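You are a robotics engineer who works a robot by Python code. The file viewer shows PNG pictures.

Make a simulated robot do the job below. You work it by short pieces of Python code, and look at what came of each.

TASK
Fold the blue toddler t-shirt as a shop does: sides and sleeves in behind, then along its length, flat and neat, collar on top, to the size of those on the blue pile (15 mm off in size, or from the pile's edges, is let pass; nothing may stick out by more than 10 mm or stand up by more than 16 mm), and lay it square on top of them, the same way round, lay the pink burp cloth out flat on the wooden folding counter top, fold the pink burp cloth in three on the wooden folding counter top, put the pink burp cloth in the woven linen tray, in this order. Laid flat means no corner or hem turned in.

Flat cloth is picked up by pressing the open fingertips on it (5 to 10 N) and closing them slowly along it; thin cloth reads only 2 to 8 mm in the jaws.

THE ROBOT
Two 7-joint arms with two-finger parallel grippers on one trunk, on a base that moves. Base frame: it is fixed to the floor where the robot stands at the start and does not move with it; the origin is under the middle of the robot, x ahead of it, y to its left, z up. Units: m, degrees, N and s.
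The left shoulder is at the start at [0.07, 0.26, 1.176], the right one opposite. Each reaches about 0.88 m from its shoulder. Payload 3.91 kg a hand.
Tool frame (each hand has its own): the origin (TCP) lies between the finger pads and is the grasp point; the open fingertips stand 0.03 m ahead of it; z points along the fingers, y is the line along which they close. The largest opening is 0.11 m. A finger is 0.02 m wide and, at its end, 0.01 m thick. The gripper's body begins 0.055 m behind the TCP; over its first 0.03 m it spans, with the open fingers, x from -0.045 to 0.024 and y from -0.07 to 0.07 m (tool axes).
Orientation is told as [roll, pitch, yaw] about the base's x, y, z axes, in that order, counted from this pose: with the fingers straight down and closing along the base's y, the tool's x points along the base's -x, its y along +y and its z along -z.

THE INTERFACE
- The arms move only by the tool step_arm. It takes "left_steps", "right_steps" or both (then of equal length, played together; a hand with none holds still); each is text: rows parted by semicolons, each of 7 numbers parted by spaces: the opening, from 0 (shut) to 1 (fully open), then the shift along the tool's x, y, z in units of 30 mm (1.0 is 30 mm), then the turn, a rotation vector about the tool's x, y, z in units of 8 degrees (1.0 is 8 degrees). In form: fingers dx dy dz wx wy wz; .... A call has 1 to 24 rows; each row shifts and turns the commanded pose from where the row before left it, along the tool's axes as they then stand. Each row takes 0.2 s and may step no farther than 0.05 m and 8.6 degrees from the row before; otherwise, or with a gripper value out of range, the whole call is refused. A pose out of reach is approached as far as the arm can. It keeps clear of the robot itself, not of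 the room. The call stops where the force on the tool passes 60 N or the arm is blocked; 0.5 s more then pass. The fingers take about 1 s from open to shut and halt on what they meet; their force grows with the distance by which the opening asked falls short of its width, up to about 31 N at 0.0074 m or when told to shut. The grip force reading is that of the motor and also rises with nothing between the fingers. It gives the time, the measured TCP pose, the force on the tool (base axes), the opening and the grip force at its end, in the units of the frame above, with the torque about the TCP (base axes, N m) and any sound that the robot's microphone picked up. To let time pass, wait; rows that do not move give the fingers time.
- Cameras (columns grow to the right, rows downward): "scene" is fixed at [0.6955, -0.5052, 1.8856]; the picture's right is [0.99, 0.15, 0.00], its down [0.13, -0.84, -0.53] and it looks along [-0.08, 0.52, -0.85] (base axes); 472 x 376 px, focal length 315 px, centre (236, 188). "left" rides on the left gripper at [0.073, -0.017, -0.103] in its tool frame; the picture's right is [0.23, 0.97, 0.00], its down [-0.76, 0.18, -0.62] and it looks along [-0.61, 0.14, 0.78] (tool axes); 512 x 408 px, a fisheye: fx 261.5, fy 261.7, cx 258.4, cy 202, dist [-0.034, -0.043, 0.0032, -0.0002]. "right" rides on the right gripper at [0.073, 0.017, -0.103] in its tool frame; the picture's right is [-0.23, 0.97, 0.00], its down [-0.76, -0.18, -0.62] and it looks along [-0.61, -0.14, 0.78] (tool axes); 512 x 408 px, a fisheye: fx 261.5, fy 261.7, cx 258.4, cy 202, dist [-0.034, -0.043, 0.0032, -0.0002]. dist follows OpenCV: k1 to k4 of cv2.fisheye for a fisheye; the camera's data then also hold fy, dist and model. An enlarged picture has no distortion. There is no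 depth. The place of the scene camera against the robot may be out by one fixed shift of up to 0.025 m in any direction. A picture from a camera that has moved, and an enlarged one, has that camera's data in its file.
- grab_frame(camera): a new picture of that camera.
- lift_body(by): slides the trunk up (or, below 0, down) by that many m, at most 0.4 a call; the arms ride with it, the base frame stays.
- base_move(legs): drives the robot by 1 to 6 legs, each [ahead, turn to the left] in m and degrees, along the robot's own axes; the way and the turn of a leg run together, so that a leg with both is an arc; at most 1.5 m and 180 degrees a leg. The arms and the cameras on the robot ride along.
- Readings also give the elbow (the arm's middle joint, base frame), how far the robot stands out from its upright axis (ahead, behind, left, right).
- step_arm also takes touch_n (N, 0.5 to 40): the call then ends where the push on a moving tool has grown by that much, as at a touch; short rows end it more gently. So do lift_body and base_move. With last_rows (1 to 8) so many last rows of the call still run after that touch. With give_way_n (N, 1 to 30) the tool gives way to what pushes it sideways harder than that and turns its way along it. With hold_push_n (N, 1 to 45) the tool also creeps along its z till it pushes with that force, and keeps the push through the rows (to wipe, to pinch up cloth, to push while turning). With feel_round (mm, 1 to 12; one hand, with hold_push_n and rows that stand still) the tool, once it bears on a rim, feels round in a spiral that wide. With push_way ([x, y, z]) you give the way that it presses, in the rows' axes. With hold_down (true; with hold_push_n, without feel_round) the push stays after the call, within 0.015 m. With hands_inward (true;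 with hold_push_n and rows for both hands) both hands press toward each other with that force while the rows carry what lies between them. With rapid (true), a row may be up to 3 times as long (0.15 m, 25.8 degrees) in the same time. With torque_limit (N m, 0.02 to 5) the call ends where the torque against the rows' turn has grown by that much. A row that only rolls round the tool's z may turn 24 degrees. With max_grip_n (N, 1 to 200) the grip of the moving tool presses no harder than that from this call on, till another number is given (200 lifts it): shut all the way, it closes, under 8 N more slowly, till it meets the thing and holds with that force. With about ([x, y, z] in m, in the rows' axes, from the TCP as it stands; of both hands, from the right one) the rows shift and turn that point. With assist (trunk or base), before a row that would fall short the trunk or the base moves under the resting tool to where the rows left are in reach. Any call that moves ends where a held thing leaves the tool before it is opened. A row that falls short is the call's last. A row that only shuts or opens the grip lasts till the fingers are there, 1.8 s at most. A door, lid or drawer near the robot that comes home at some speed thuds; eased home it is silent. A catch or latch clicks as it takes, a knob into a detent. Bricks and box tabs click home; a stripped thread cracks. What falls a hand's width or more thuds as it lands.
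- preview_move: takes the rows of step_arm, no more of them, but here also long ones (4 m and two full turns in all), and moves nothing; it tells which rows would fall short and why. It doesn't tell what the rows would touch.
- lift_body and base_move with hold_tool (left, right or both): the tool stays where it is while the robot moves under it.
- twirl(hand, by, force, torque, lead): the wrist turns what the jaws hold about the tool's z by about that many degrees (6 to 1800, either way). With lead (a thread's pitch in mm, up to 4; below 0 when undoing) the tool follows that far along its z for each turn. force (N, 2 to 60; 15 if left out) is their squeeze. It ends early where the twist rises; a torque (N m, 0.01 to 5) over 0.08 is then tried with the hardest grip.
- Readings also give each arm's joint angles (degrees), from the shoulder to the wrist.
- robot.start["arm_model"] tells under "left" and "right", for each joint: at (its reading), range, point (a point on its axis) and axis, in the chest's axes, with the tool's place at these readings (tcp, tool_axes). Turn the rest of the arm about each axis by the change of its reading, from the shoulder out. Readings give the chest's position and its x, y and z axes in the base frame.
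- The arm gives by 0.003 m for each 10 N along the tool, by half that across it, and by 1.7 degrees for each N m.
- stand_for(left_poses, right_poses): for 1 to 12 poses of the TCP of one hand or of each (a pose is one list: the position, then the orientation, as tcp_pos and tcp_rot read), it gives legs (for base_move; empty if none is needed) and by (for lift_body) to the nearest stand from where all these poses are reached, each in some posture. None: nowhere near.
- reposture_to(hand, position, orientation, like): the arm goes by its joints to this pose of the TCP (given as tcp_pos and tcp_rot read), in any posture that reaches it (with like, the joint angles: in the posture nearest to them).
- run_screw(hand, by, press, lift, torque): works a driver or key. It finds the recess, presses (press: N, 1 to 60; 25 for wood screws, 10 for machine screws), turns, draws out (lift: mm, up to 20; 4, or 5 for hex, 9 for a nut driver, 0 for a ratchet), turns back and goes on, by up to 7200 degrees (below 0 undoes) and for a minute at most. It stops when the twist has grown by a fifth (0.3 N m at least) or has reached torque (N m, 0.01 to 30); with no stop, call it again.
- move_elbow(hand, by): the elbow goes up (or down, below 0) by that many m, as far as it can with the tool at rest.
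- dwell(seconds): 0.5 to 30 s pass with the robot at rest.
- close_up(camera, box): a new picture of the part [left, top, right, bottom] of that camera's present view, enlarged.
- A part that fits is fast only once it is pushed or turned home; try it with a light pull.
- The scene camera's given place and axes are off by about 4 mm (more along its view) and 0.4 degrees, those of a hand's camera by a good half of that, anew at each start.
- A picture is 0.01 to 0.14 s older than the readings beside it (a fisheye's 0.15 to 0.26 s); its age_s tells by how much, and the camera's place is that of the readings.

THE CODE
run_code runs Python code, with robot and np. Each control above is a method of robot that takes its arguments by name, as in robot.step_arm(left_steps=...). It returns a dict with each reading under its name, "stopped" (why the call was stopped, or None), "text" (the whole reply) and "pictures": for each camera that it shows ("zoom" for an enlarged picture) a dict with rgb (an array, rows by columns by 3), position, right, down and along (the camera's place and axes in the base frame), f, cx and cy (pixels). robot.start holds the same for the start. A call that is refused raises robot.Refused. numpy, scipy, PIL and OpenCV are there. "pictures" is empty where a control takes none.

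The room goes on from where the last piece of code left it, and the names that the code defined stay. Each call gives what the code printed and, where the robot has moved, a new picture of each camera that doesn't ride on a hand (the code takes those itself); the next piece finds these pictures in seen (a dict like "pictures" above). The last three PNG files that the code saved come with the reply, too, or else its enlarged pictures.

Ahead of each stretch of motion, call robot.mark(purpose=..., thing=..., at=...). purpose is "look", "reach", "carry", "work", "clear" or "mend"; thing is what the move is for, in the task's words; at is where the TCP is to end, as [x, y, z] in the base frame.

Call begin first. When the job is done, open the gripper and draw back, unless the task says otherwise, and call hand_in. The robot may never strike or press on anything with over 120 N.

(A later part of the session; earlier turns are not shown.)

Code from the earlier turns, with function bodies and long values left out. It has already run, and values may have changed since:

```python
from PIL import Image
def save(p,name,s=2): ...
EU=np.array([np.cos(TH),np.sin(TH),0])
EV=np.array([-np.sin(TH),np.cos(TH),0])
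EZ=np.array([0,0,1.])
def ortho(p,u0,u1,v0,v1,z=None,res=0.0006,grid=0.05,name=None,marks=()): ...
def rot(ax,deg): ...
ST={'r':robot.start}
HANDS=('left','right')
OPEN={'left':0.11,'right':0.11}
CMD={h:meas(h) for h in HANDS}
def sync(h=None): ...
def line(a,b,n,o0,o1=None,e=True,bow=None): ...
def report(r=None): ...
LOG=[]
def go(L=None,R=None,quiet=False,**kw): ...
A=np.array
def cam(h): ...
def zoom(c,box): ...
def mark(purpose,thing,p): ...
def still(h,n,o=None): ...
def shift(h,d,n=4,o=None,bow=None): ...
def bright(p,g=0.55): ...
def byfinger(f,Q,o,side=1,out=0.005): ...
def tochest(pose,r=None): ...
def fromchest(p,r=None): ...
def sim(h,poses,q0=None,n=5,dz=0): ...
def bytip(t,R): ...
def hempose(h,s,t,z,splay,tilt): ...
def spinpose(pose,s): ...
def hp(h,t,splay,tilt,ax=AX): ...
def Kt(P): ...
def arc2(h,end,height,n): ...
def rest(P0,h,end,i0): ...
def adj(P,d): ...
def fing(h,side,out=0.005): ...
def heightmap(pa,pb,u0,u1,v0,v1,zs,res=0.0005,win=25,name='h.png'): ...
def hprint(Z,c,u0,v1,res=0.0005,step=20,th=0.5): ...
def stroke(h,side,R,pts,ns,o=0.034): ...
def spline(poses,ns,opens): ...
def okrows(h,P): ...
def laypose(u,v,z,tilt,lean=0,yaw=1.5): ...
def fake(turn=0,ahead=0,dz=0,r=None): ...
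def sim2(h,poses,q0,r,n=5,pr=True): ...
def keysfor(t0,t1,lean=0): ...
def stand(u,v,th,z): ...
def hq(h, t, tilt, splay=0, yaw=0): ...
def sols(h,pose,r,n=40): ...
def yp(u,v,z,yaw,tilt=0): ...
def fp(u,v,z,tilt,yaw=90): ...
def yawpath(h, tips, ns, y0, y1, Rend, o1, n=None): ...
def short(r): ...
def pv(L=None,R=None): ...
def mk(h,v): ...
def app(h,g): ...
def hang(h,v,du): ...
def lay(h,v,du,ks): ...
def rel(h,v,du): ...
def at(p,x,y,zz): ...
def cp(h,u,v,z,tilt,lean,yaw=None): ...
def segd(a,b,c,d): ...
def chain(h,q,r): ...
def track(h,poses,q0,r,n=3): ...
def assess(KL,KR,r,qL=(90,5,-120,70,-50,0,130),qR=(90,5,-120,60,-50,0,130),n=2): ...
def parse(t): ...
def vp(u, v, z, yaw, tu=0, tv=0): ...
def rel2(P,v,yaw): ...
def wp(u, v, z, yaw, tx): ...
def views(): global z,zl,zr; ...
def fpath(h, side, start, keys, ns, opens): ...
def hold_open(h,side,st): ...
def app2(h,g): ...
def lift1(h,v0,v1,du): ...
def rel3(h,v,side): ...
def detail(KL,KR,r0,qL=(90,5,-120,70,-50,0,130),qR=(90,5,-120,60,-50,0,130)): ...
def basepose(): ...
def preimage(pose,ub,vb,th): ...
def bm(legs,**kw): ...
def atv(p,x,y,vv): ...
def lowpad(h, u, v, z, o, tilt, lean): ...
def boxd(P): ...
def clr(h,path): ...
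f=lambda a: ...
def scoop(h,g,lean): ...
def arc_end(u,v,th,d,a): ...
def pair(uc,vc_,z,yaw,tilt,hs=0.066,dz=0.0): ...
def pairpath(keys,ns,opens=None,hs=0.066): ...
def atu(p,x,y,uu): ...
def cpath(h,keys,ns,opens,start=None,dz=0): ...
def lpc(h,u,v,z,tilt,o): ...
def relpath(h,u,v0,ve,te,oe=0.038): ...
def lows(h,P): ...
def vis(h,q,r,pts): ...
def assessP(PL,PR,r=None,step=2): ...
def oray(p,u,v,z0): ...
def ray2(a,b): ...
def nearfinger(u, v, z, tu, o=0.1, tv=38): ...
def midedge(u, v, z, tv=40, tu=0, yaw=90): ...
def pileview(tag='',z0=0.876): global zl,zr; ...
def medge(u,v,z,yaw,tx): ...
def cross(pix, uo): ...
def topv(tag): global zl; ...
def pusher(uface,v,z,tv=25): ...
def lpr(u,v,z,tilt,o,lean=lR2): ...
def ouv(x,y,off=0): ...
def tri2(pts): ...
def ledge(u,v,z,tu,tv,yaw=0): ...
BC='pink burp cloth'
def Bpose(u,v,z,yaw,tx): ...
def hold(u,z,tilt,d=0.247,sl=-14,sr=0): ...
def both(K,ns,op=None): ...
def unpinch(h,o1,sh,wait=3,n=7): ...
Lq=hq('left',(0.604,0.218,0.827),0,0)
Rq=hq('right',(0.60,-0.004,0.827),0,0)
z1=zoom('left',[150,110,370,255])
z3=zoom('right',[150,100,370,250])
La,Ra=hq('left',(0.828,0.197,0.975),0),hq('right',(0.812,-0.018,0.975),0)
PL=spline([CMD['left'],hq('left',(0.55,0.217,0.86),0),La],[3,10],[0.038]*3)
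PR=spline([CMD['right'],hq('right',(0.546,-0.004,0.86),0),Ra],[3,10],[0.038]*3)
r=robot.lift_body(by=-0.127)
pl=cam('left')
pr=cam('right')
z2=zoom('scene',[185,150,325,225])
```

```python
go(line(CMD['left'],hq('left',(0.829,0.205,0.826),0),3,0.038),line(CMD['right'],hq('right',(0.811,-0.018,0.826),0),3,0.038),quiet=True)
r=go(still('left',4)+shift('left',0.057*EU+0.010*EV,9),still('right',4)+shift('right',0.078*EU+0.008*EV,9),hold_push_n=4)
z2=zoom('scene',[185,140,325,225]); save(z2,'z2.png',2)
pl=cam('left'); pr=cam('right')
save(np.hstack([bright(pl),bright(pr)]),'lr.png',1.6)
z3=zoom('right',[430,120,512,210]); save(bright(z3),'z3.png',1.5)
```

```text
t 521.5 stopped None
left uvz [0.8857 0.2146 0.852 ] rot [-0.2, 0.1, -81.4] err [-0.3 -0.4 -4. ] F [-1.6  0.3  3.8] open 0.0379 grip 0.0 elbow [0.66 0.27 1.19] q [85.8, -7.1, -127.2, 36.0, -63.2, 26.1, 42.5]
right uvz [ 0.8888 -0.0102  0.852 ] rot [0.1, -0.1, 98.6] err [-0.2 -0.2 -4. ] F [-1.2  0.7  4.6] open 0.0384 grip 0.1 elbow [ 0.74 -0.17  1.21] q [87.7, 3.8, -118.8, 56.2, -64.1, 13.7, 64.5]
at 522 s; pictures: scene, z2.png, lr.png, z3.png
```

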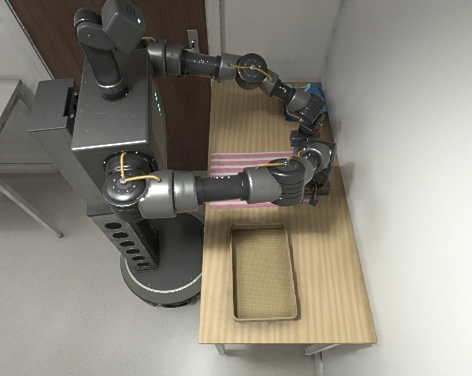

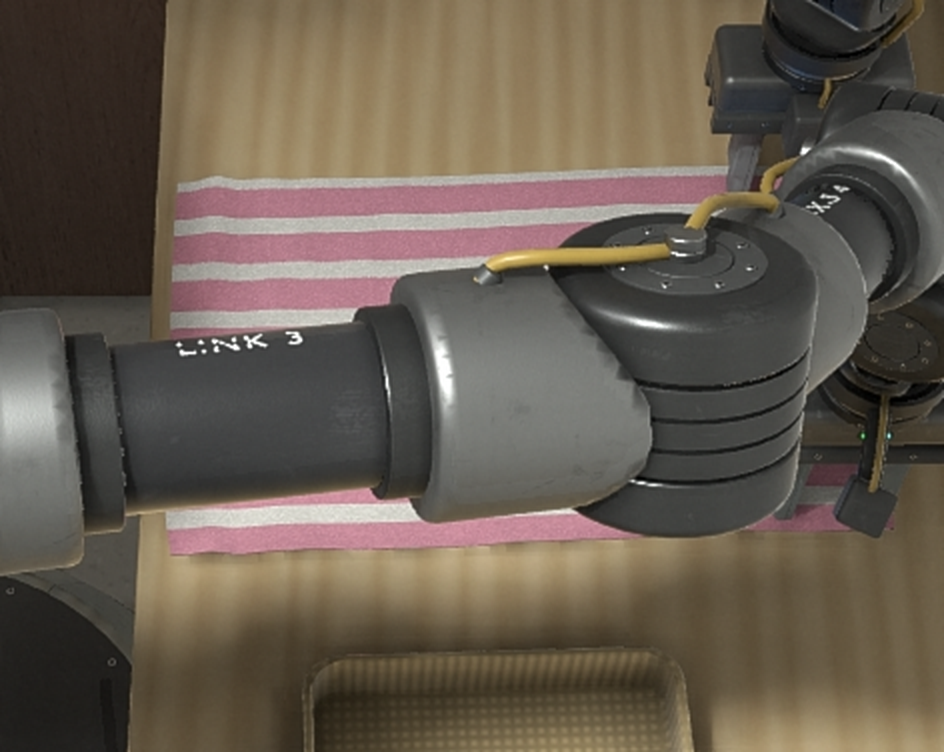

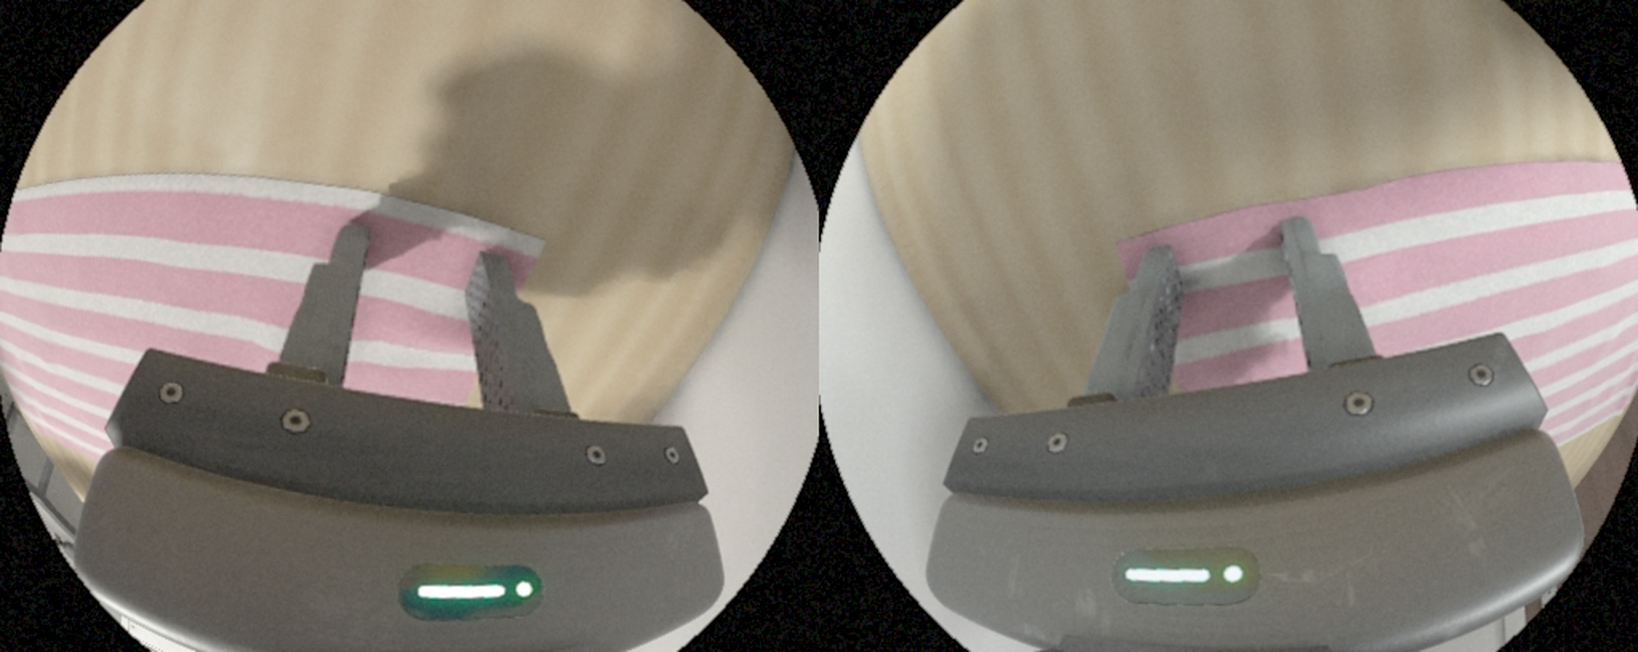

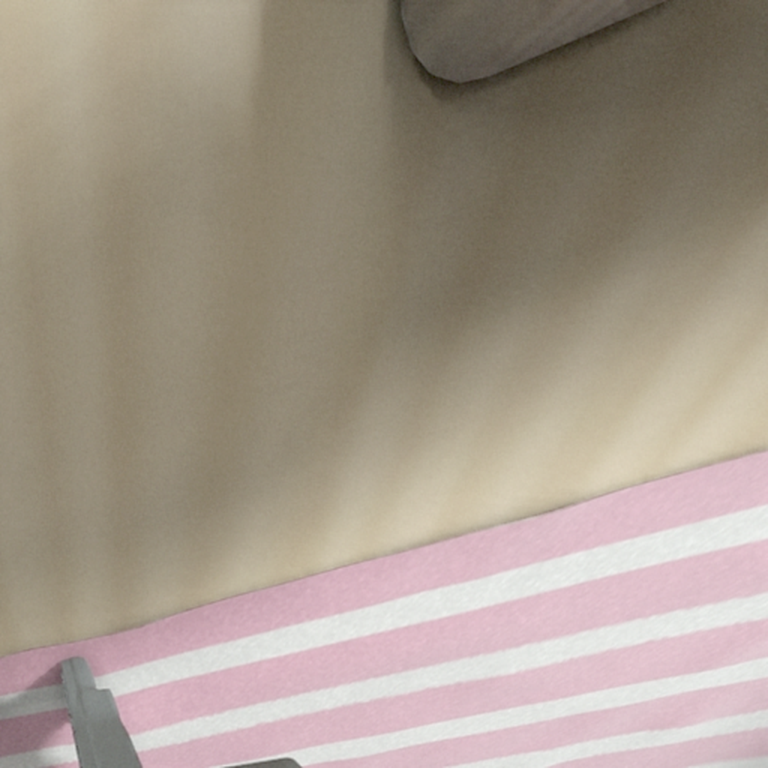

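```python
z1=zoom('scene',[200,188,235,215]); save(z1,'z1.png',2)
z3=zoom('scene',[202,146,242,178]); save(z3,'z3.png',2)
ortho(z2,0.48,0.98,-0.08,0.30,z=0.823,res=0.0005,grid=0.05,name='o1.png')
```

```text
at 522 s; pictures: z1.png, z3.png, o1.png
```

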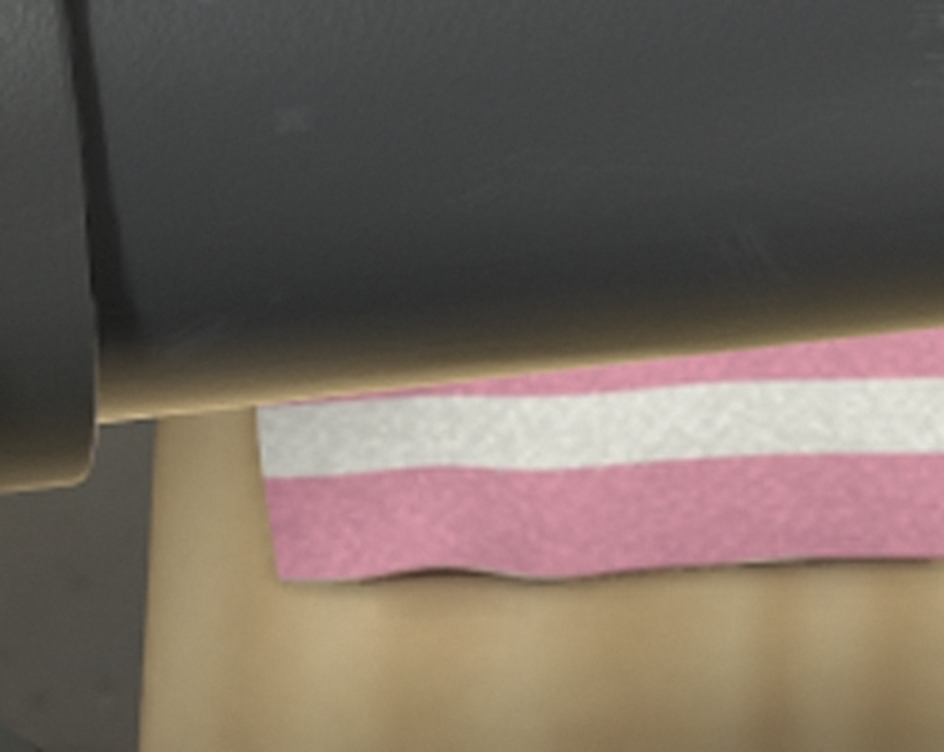

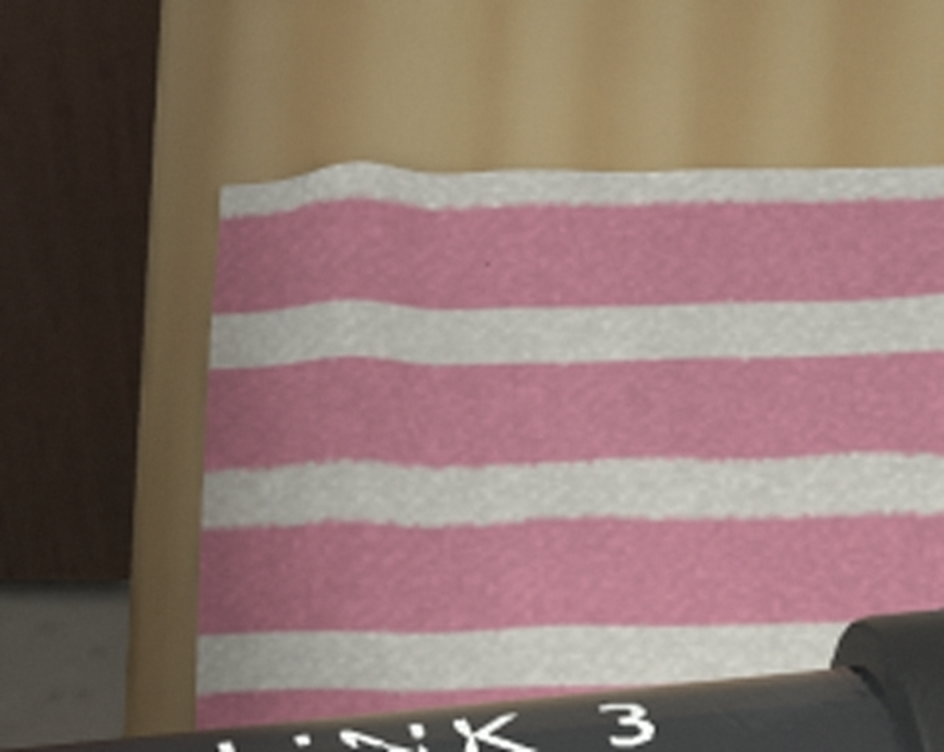

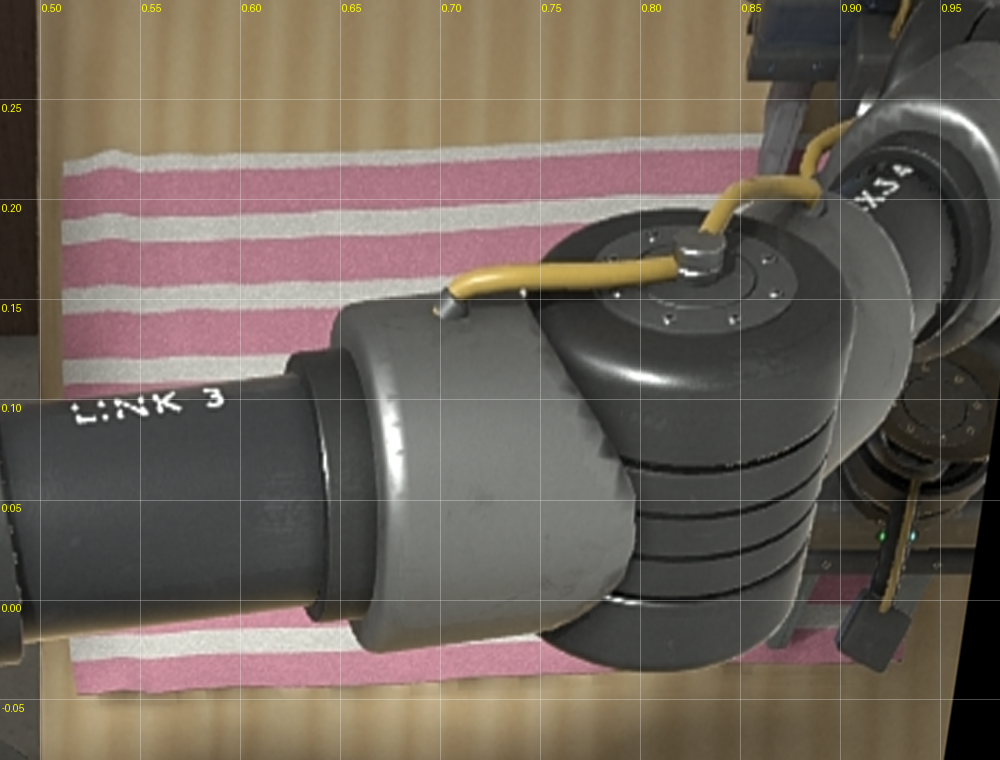

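```python
sync(); OPEN['left']=0.038; OPEN['right']=0.038
La,Ra=hq('left',(0.545,0.21,0.89),0,0,2),hq('right',(0.55,-0.032,0.89),0,0,2)
mark('clear',BC,hq('right',(0.76,-0.02,0.98),0)[0])
PL=spline([CMD['left'],hq('left',(0.875,0.215,0.87),2),hq('left',(0.74,0.225,0.98),6)],[3,8],[0.038]*3); PR=spline([CMD['right'],hq('right',(0.878,-0.012,0.87),2),hq('right',(0.74,-0.03,0.98),6)],[3,8],[0.038]*3)
go(PL,PR,quiet=True)
pl=cam('left'); pr=cam('right'); z2=zoom('scene',[185,140,325,225])
save(np.hstack([bright(pl),bright(pr)]),'lr.png',1.6)
a1=ortho(pl,0.48,0.98,-0.08,0.30,z=0.823,res=0.0005,grid=0.05,name='t1.png'); a2=ortho(pr,0.48,0.98,-0.08,0.30,z=0.823,res=0.0005,grid=0.05,name='t2.png')
report()
```

```text
t 524.2 stopped None
left uvz [0.7363 0.2255 1.007 ] rot [6.2, 0.1, -81.2] err [-0.6  0.5 -2.8] F [-0.2  0.3  0.2] open 0.0379 grip 0.1 elbow [0.62 0.43 1.35] q [108.6, 18.1, -112.3, 109.3, -68.1, 5.3, 81.9]
right uvz [ 0.7376 -0.0291  1.008 ] rot [-5.8, 0.1, 98.2] err [ 0.7  0.9 -1.8] F [0.1 0.8 0.4] open 0.0384 grip 0.1 elbow [ 0.72 -0.25  1.35] q [109.1, 16.3, -110.9, 116.0, -70.1, 4.4, 106.8]
at 524 s; pictures: scene, lr.png, t1.png, t2.png
```

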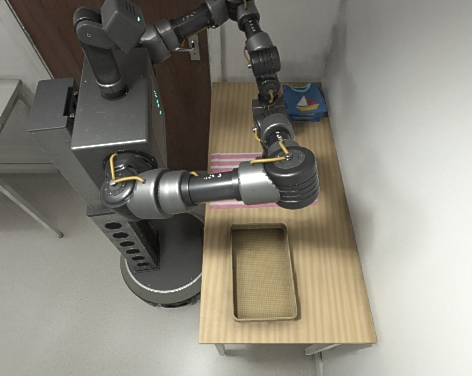

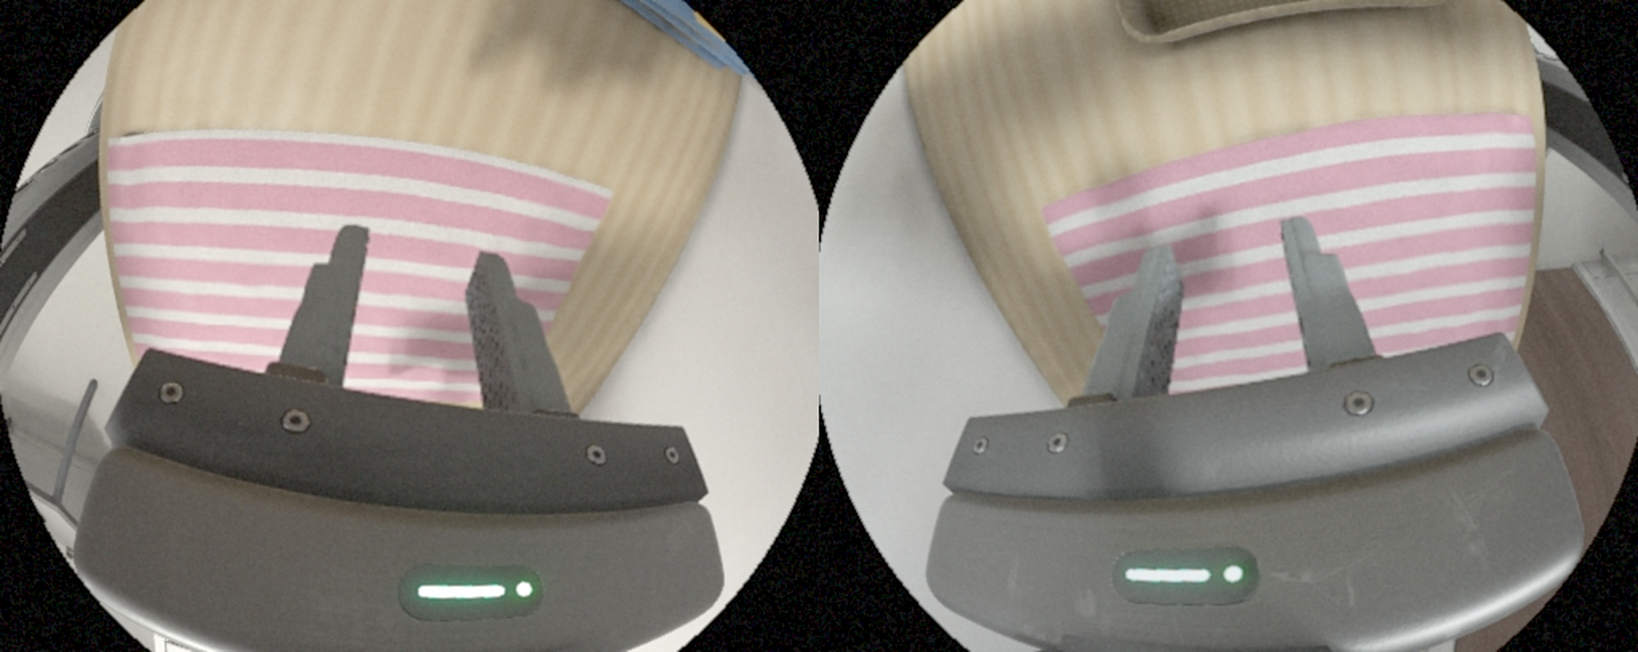

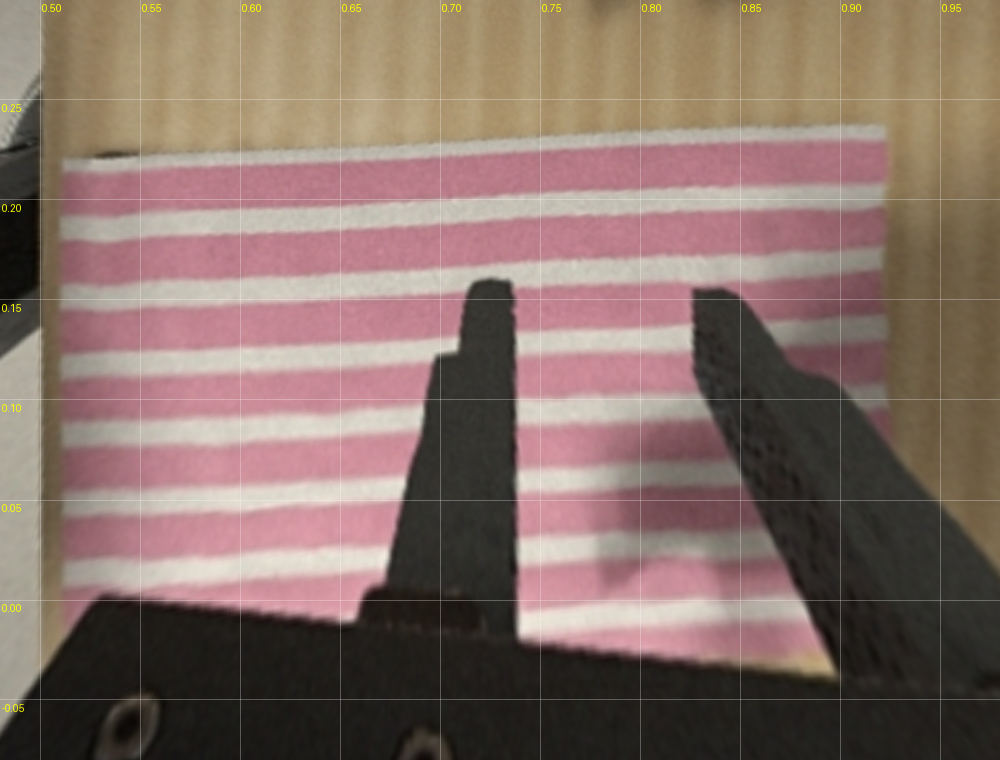

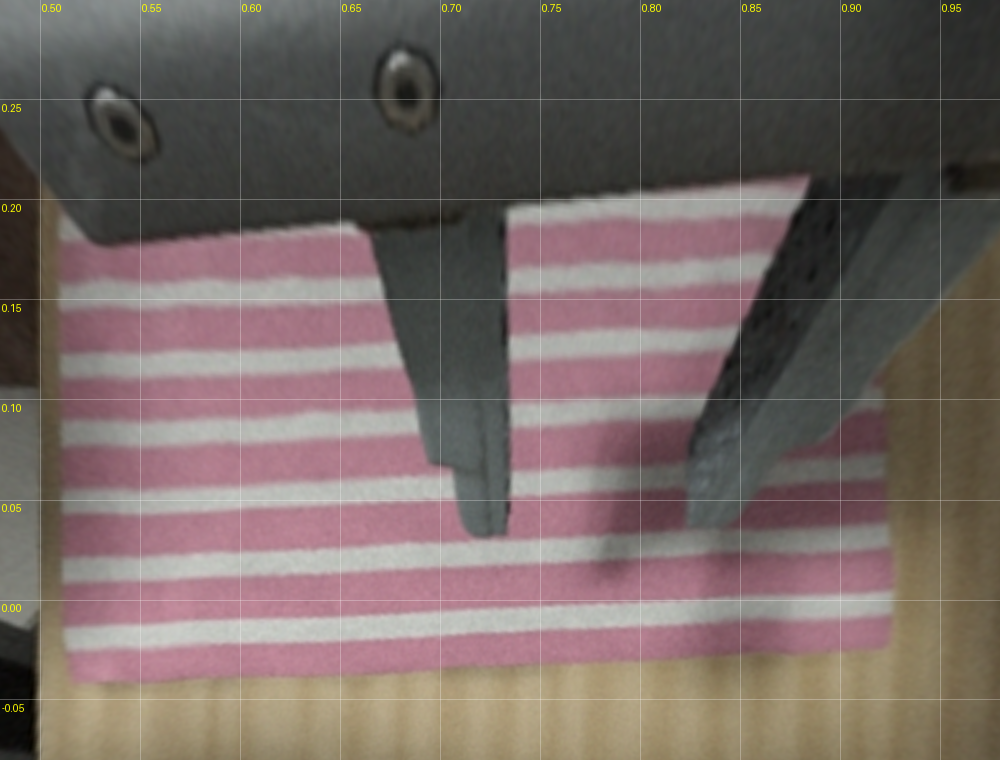

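```python
r=robot.dwell(seconds=1.5); ST['r']=r; LOG.append(r['text'])
Lq,Rq=hq('left',(0.536,0.211,0.828),0,0,2),hq('right',(0.539,-0.029,0.828),0,0,2)
mark('reach',BC,Rq[0])
PL=spline([CMD['left'],hq('left',(0.565,0.213,0.885),1,0,2),Lq],[8,5],[0.038]*3); PR=spline([CMD['right'],hq('right',(0.568,-0.029,0.885),1,0,2),Rq],[8,5],[0.038]*3)
print(okrows('left',PL)); assessP(PL,PR)
go(PL,PR,quiet=True)
def soft(h,o0,sh,wait=5,n=8,o1=0.001):
    p,R=CMD[h]; out=[(p,R,o0)]*wait
    for i in range(1,n+1): out.append((p+A(sh)*i/n,R,o0+(o1-o0)*i/n))
    return out+[out[-1]]
ES=rot(EZ,2.3)@EU
r=go(soft('left',0.038,0.016*ES),soft('right',0.038,0.016*ES),hold_push_n=7)
z1=zoom('left',[190,110,350,255]); z3=zoom('right',[170,110,330,255]); save(np.hstack([bright(z1),bright(z3)]),'lr.png',1.5)
```

```text
(np.float64(0.031), np.float64(0.67))
{'eL': 0.0001, 'eR': 0.0002, 'mL': 7.0, 'mR': 6.0, 'd': 0.096, 'wall': 0.201} end q [  93.   10. -127.  136.  -61.  -23.  113.] [  93.   -3. -125.  136.  -62.  -23.  139.] elbows [0.65 0.39 1.24] [ 0.73 -0.12  1.24]
t 532.1 stopped None
left uvz [0.5508 0.2116 0.8517] rot [0.1, 0.0, -79.5] err [-1.2 -0.1 -6.3] F [-2.4  0.9  8.6] open 0.0024 grip 31.2 elbow [0.64 0.41 1.21] q [87.0, 13.8, -120.3, 132.1, -67.9, -22.5, 108.2]
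right uvz [ 0.5541 -0.0276  0.8517] rot [0.1, -0.1, 100.4] err [-0.9  0.8 -6.3] F [-1.1  0.3  4.5] open 0.0024 grip 31.1 elbow [ 0.73 -0.16  1.2 ] q [86.2, 2.3, -119.8, 132.4, -69.3, -22.6, 133.3]
at 532 s; pictures: scene, lr.png
```

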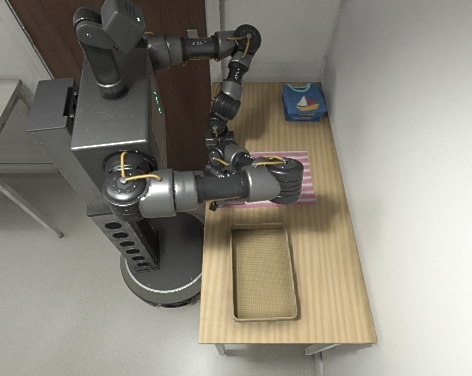

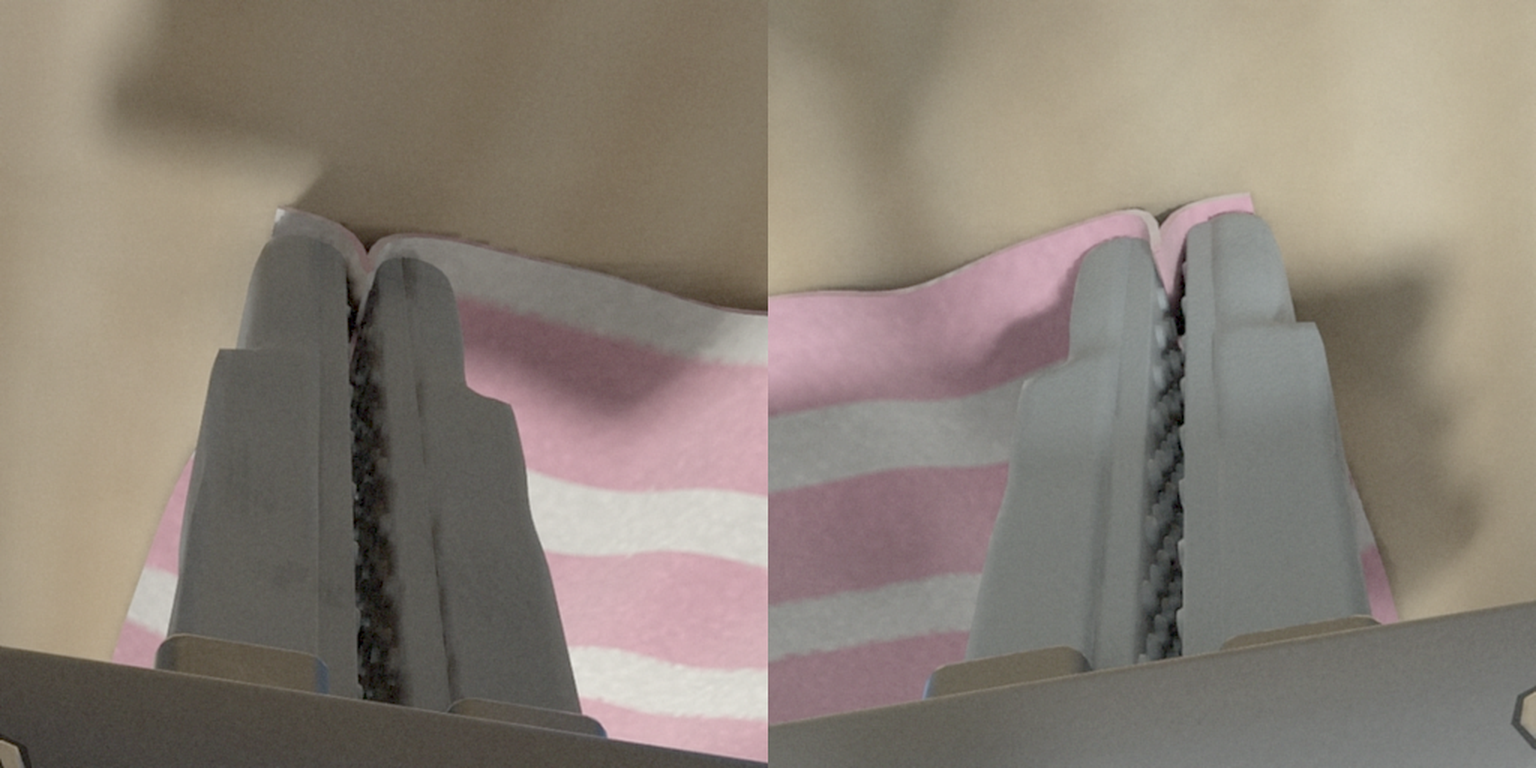

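```python
sync()
for h in HANDS: CMD[h]=(CMD[h][0]-A([0,0,0.002]),CMD[h][1]); OPEN[h]=0.001
def fp(u,z,tilt=0,dv=0.0):
    k=0.04*(u-0.551)
    return hq('left',(u,0.2112+k+dv,z),tilt,0,2),hq('right',(u+0.003,-0.0272+k+dv,z),tilt,0,2)
K=[fp(0.572,0.86),fp(0.615,0.90),fp(0.66,0.908,-4),fp(0.71,0.883,-9),fp(0.739,0.843,-12)]
PL,PR=both(K,[3,3,2,3,4],[0.001]*6)
mark('work',BC,K[-1][1][0])
go(PL,PR)
pl=cam('left'); pr=cam('right'); z2=zoom('scene',[185,140,325,225]); save(z2,'z2.png',2)
save(np.hstack([bright(pl),bright(pr)]),'lr.png',1.6)
a1=ortho(pl,0.60,0.98,0.15,0.28,z=0.825,res=0.0004,grid=0.02,name='t1.png'); a2=ortho(pr,0.60,0.98,-0.08,0.05,z=0.825,res=0.0004,grid=0.02,name='t2.png')
save(np.vstack([np.array(Image.open('t1.png')),np.array(Image.open('t2.png'))]),'o1.png',1.3)
save(z2,'z2.png',2); save(np.hstack([bright(pl),bright(pr)]),'lr.png',1.6)
```

```text
t 535.4 stopped None
left uvz [0.7473 0.2192 0.8719] rot [-11.9, -0.1, -79.3] err [ 2.   0.3 -0.4] F [-0.4  0.1 -0.6] open 0.0024 grip 31.4 elbow [0.65 0.38 1.24] q [92.0, 9.2, -118.9, 81.1, -66.8, 17.1, 65.8]
right uvz [ 0.75   -0.0198  0.8727] rot [11.7, 0.1, 100.7] err [ 1.8 -0.3  0.4] F [0.1 0.5 0.7] open 0.0022 grip 31.1 elbow [ 0.74 -0.22  1.24] q [91.9, 12.1, -117.1, 90.5, -64.5, 13.2, 84.4]
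at 535 s; pictures: scene, o1.png, z2.png, lr.png
```

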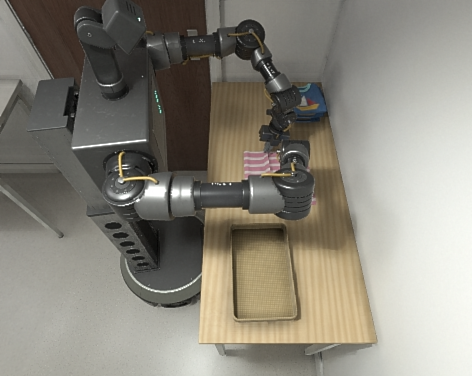

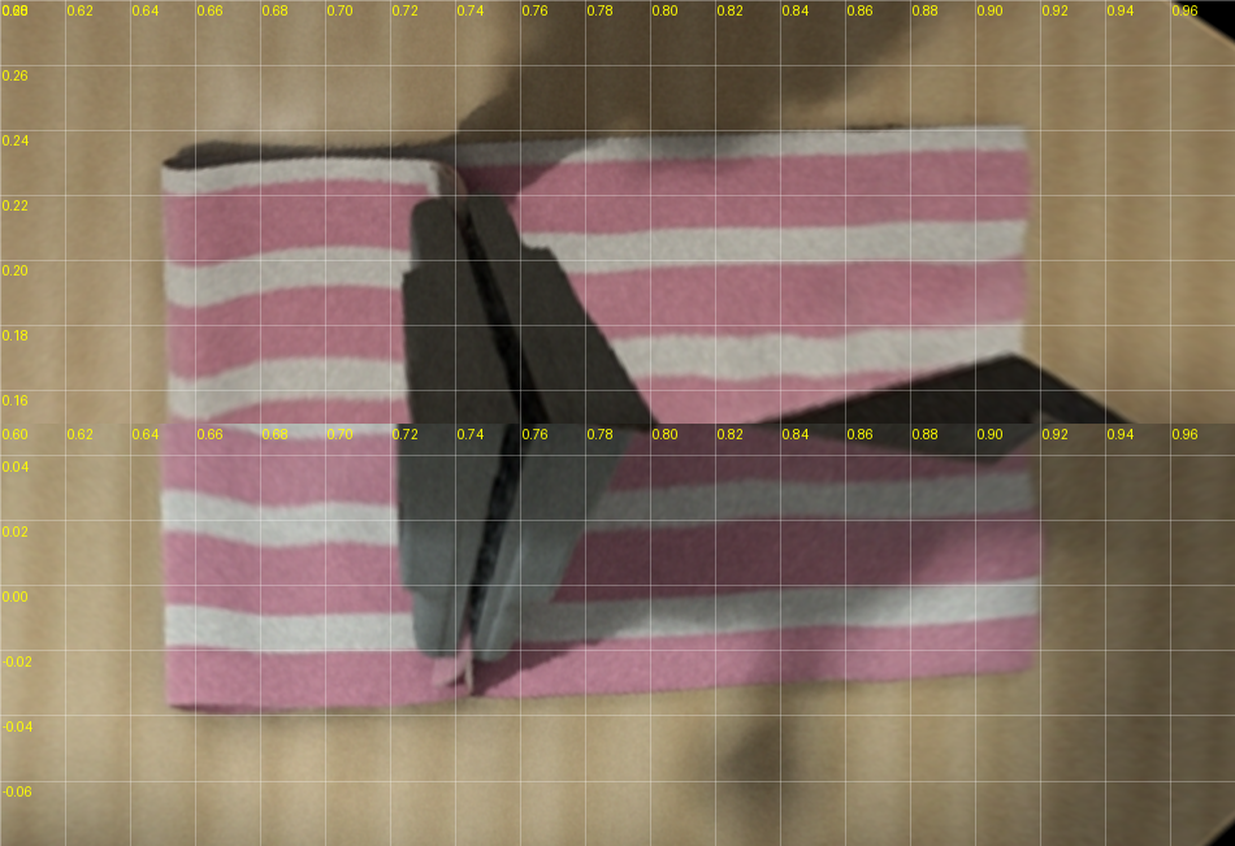

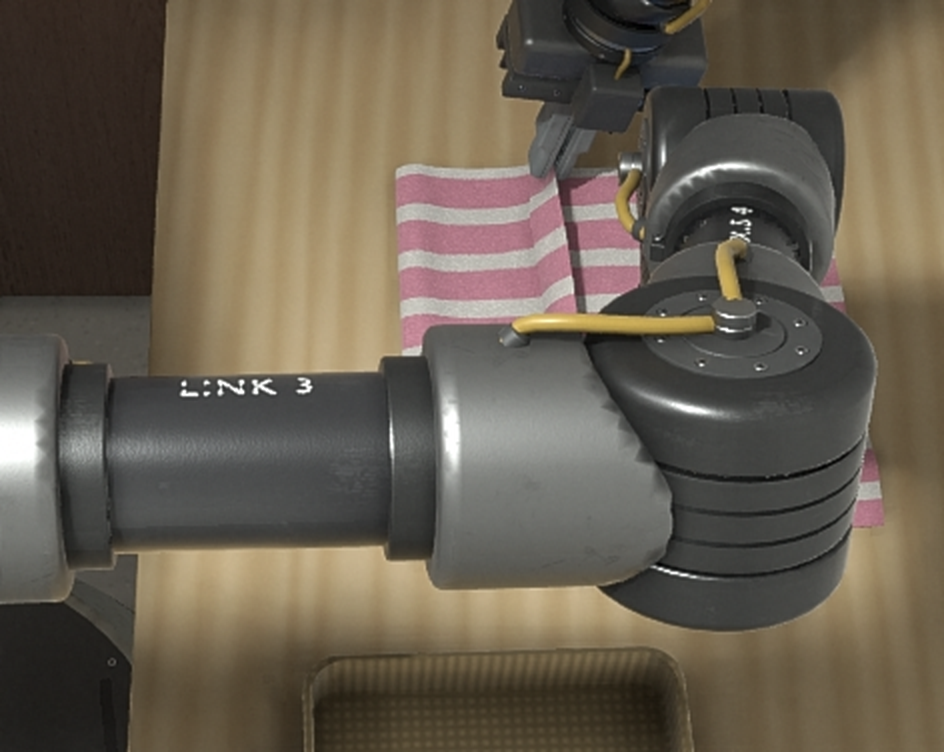

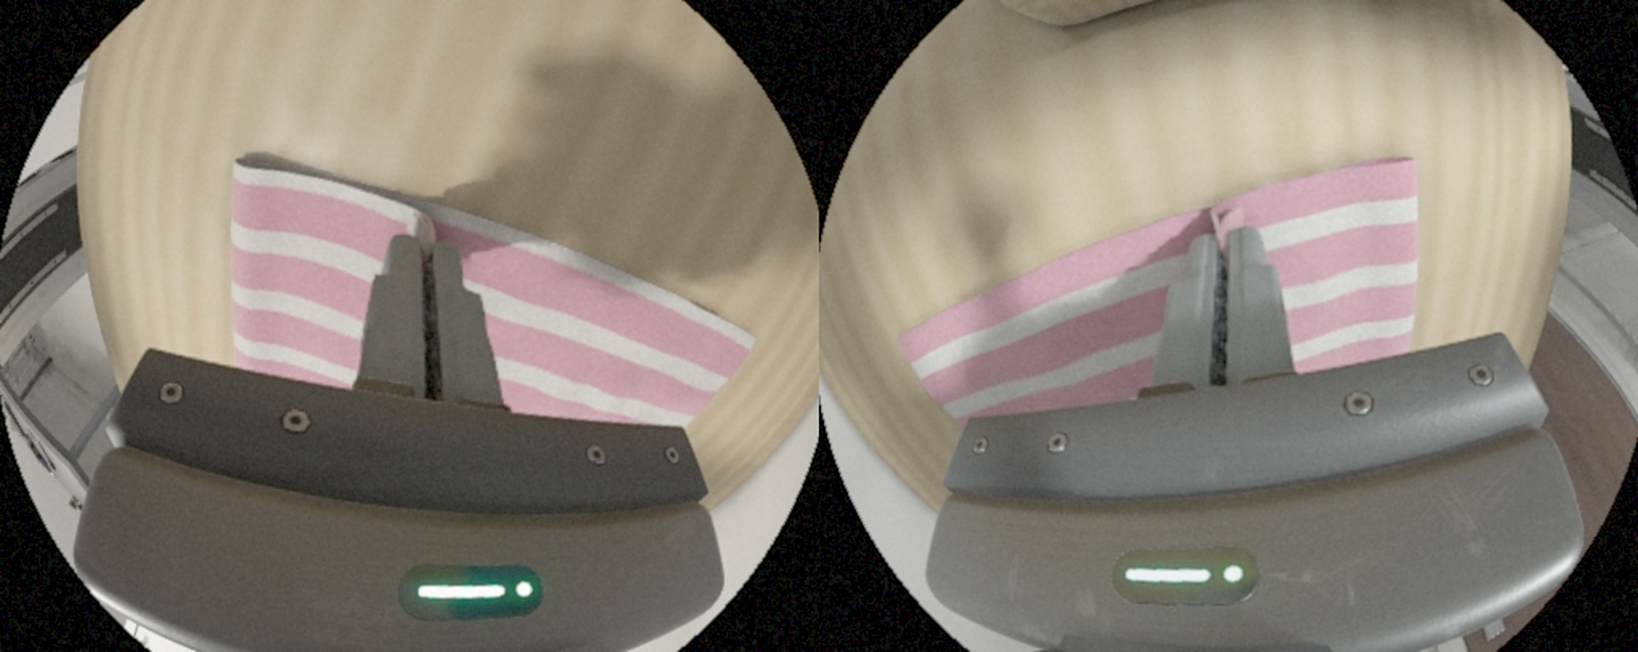

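```python
z1=zoom('left',[135,80,295,200]); z3=zoom('right',[230,80,390,200]); save(np.hstack([bright(z1),bright(z3)]),'lr.png',1.8)
z4=zoom('left',[430,180,490,240]); z5=zoom('right',[30,180,90,240])
a=ortho(z1,0.63,0.77,0.19,0.25,z=0.825,res=0.00015,grid=0.01,name='t1.png'); a=ortho(z3,0.63,0.77,-0.06,0.0,z=0.825,res=0.00015,grid=0.01,name='t2.png')
o=np.vstack([np.array(Image.open('t1.png')),np.array(Image.open('t2.png'))])
a=ortho(z4,0.89,0.94,0.19,0.25,z=0.822,res=0.00015,grid=0.01,name='t1.png'); a=ortho(z5,0.89,0.94,-0.06,0.0,z=0.822,res=0.00015,grid=0.01,name='t2.png')
o2=np.vstack([np.array(Image.open('t1.png')),np.array(Image.open('t2.png'))])
save(np.hstack([o,o2]),'o1.png',1); save(np.hstack([bright(z1),bright(z3)]),'lr.png',1.8); save(zoom('scene',[238,143,278,178]),'z2.png',2)
```

```text
at 535 s; pictures: o1.png, lr.png, z2.png
```

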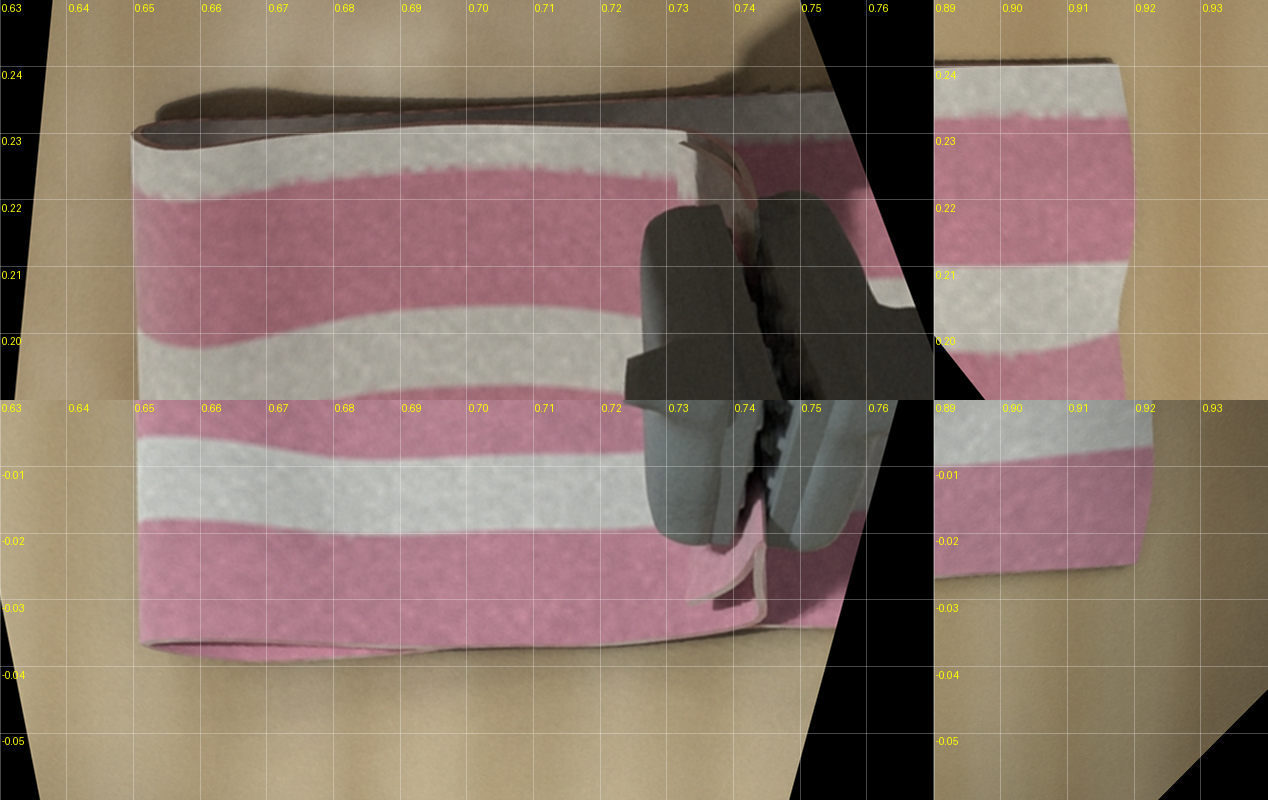

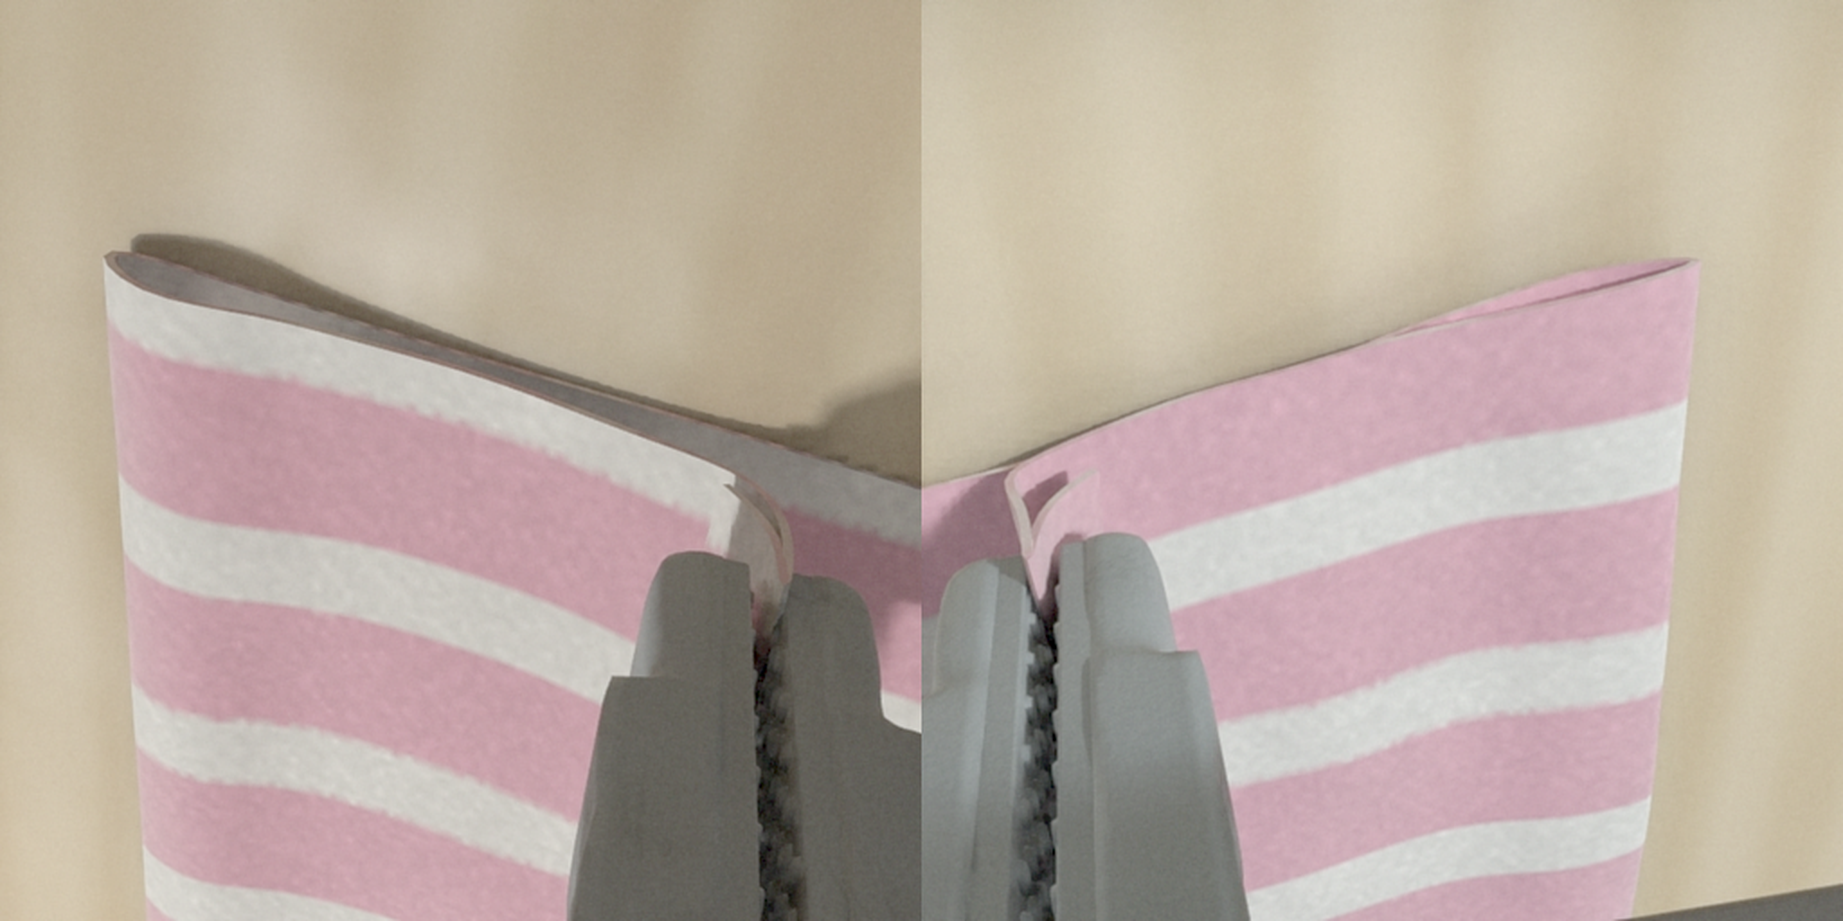

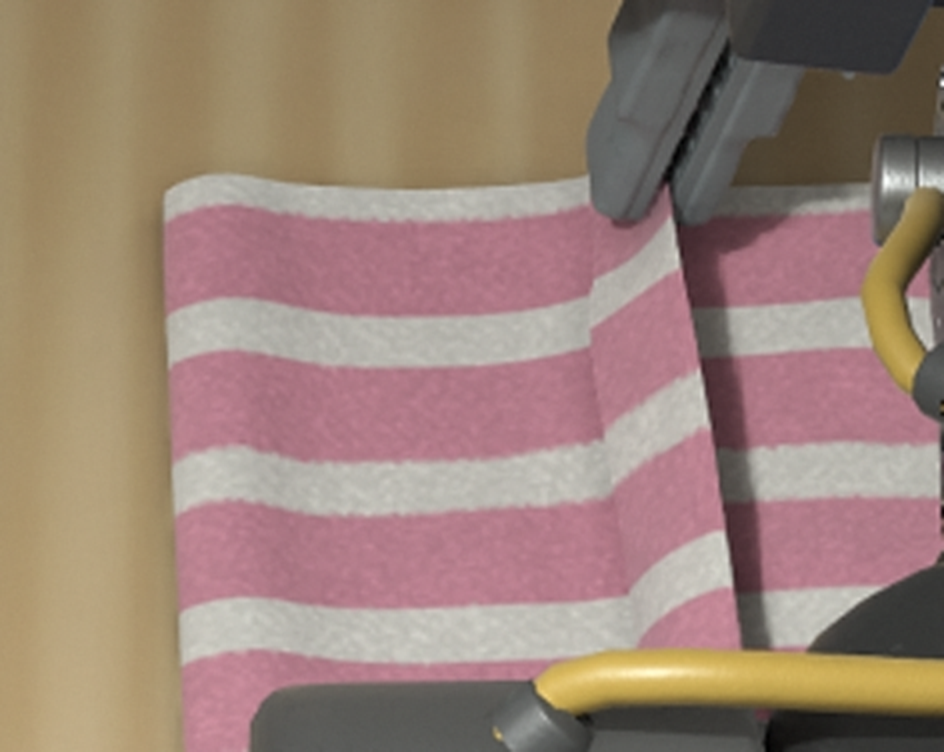

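```python
K=[fp(0.724,0.853,-14),fp(0.722,0.845,-18)]
PL,PR=both(K,[3,2],[0.001]*3)
go(PL,PR,quiet=True)
K=[fp(0.724,0.843,-10),fp(0.730,0.834,0)]
PL,PR=both(K,[3,3],[0.001,0.03,0.046])
go(PL,PR)
z1=zoom('left',[135,80,375,250]); z3=zoom('right',[150,80,390,250]); save(np.hstack([bright(z1),bright(z3)]),'lr.png',1.8)
save(zoom('scene',[232,143,282,183]),'z2.png',2)
```

```text
t 538.6 stopped None
left uvz [0.7315 0.218  0.8636] rot [0.1, -0.1, -79.4] err [ 1.5 -0.3 -0.4] F [ 0.1  0.3 -0.1] open 0.0463 grip 0.1 elbow [0.65 0.41 1.24] q [91.8, 13.8, -118.1, 96.3, -62.2, -1.2, 75.5]
right uvz [ 0.7343 -0.0202  0.865 ] rot [-0.1, 0.0, 100.3] err [ 1.3 -0.2  1. ] F [0.2 0.9 0.8] open 0.0462 grip 0.0 elbow [ 0.74 -0.23  1.24] q [91.9, 12.9, -117.9, 102.8, -62.8, -4.1, 95.0]
at 539 s; pictures: scene, lr.png, z2.png
```

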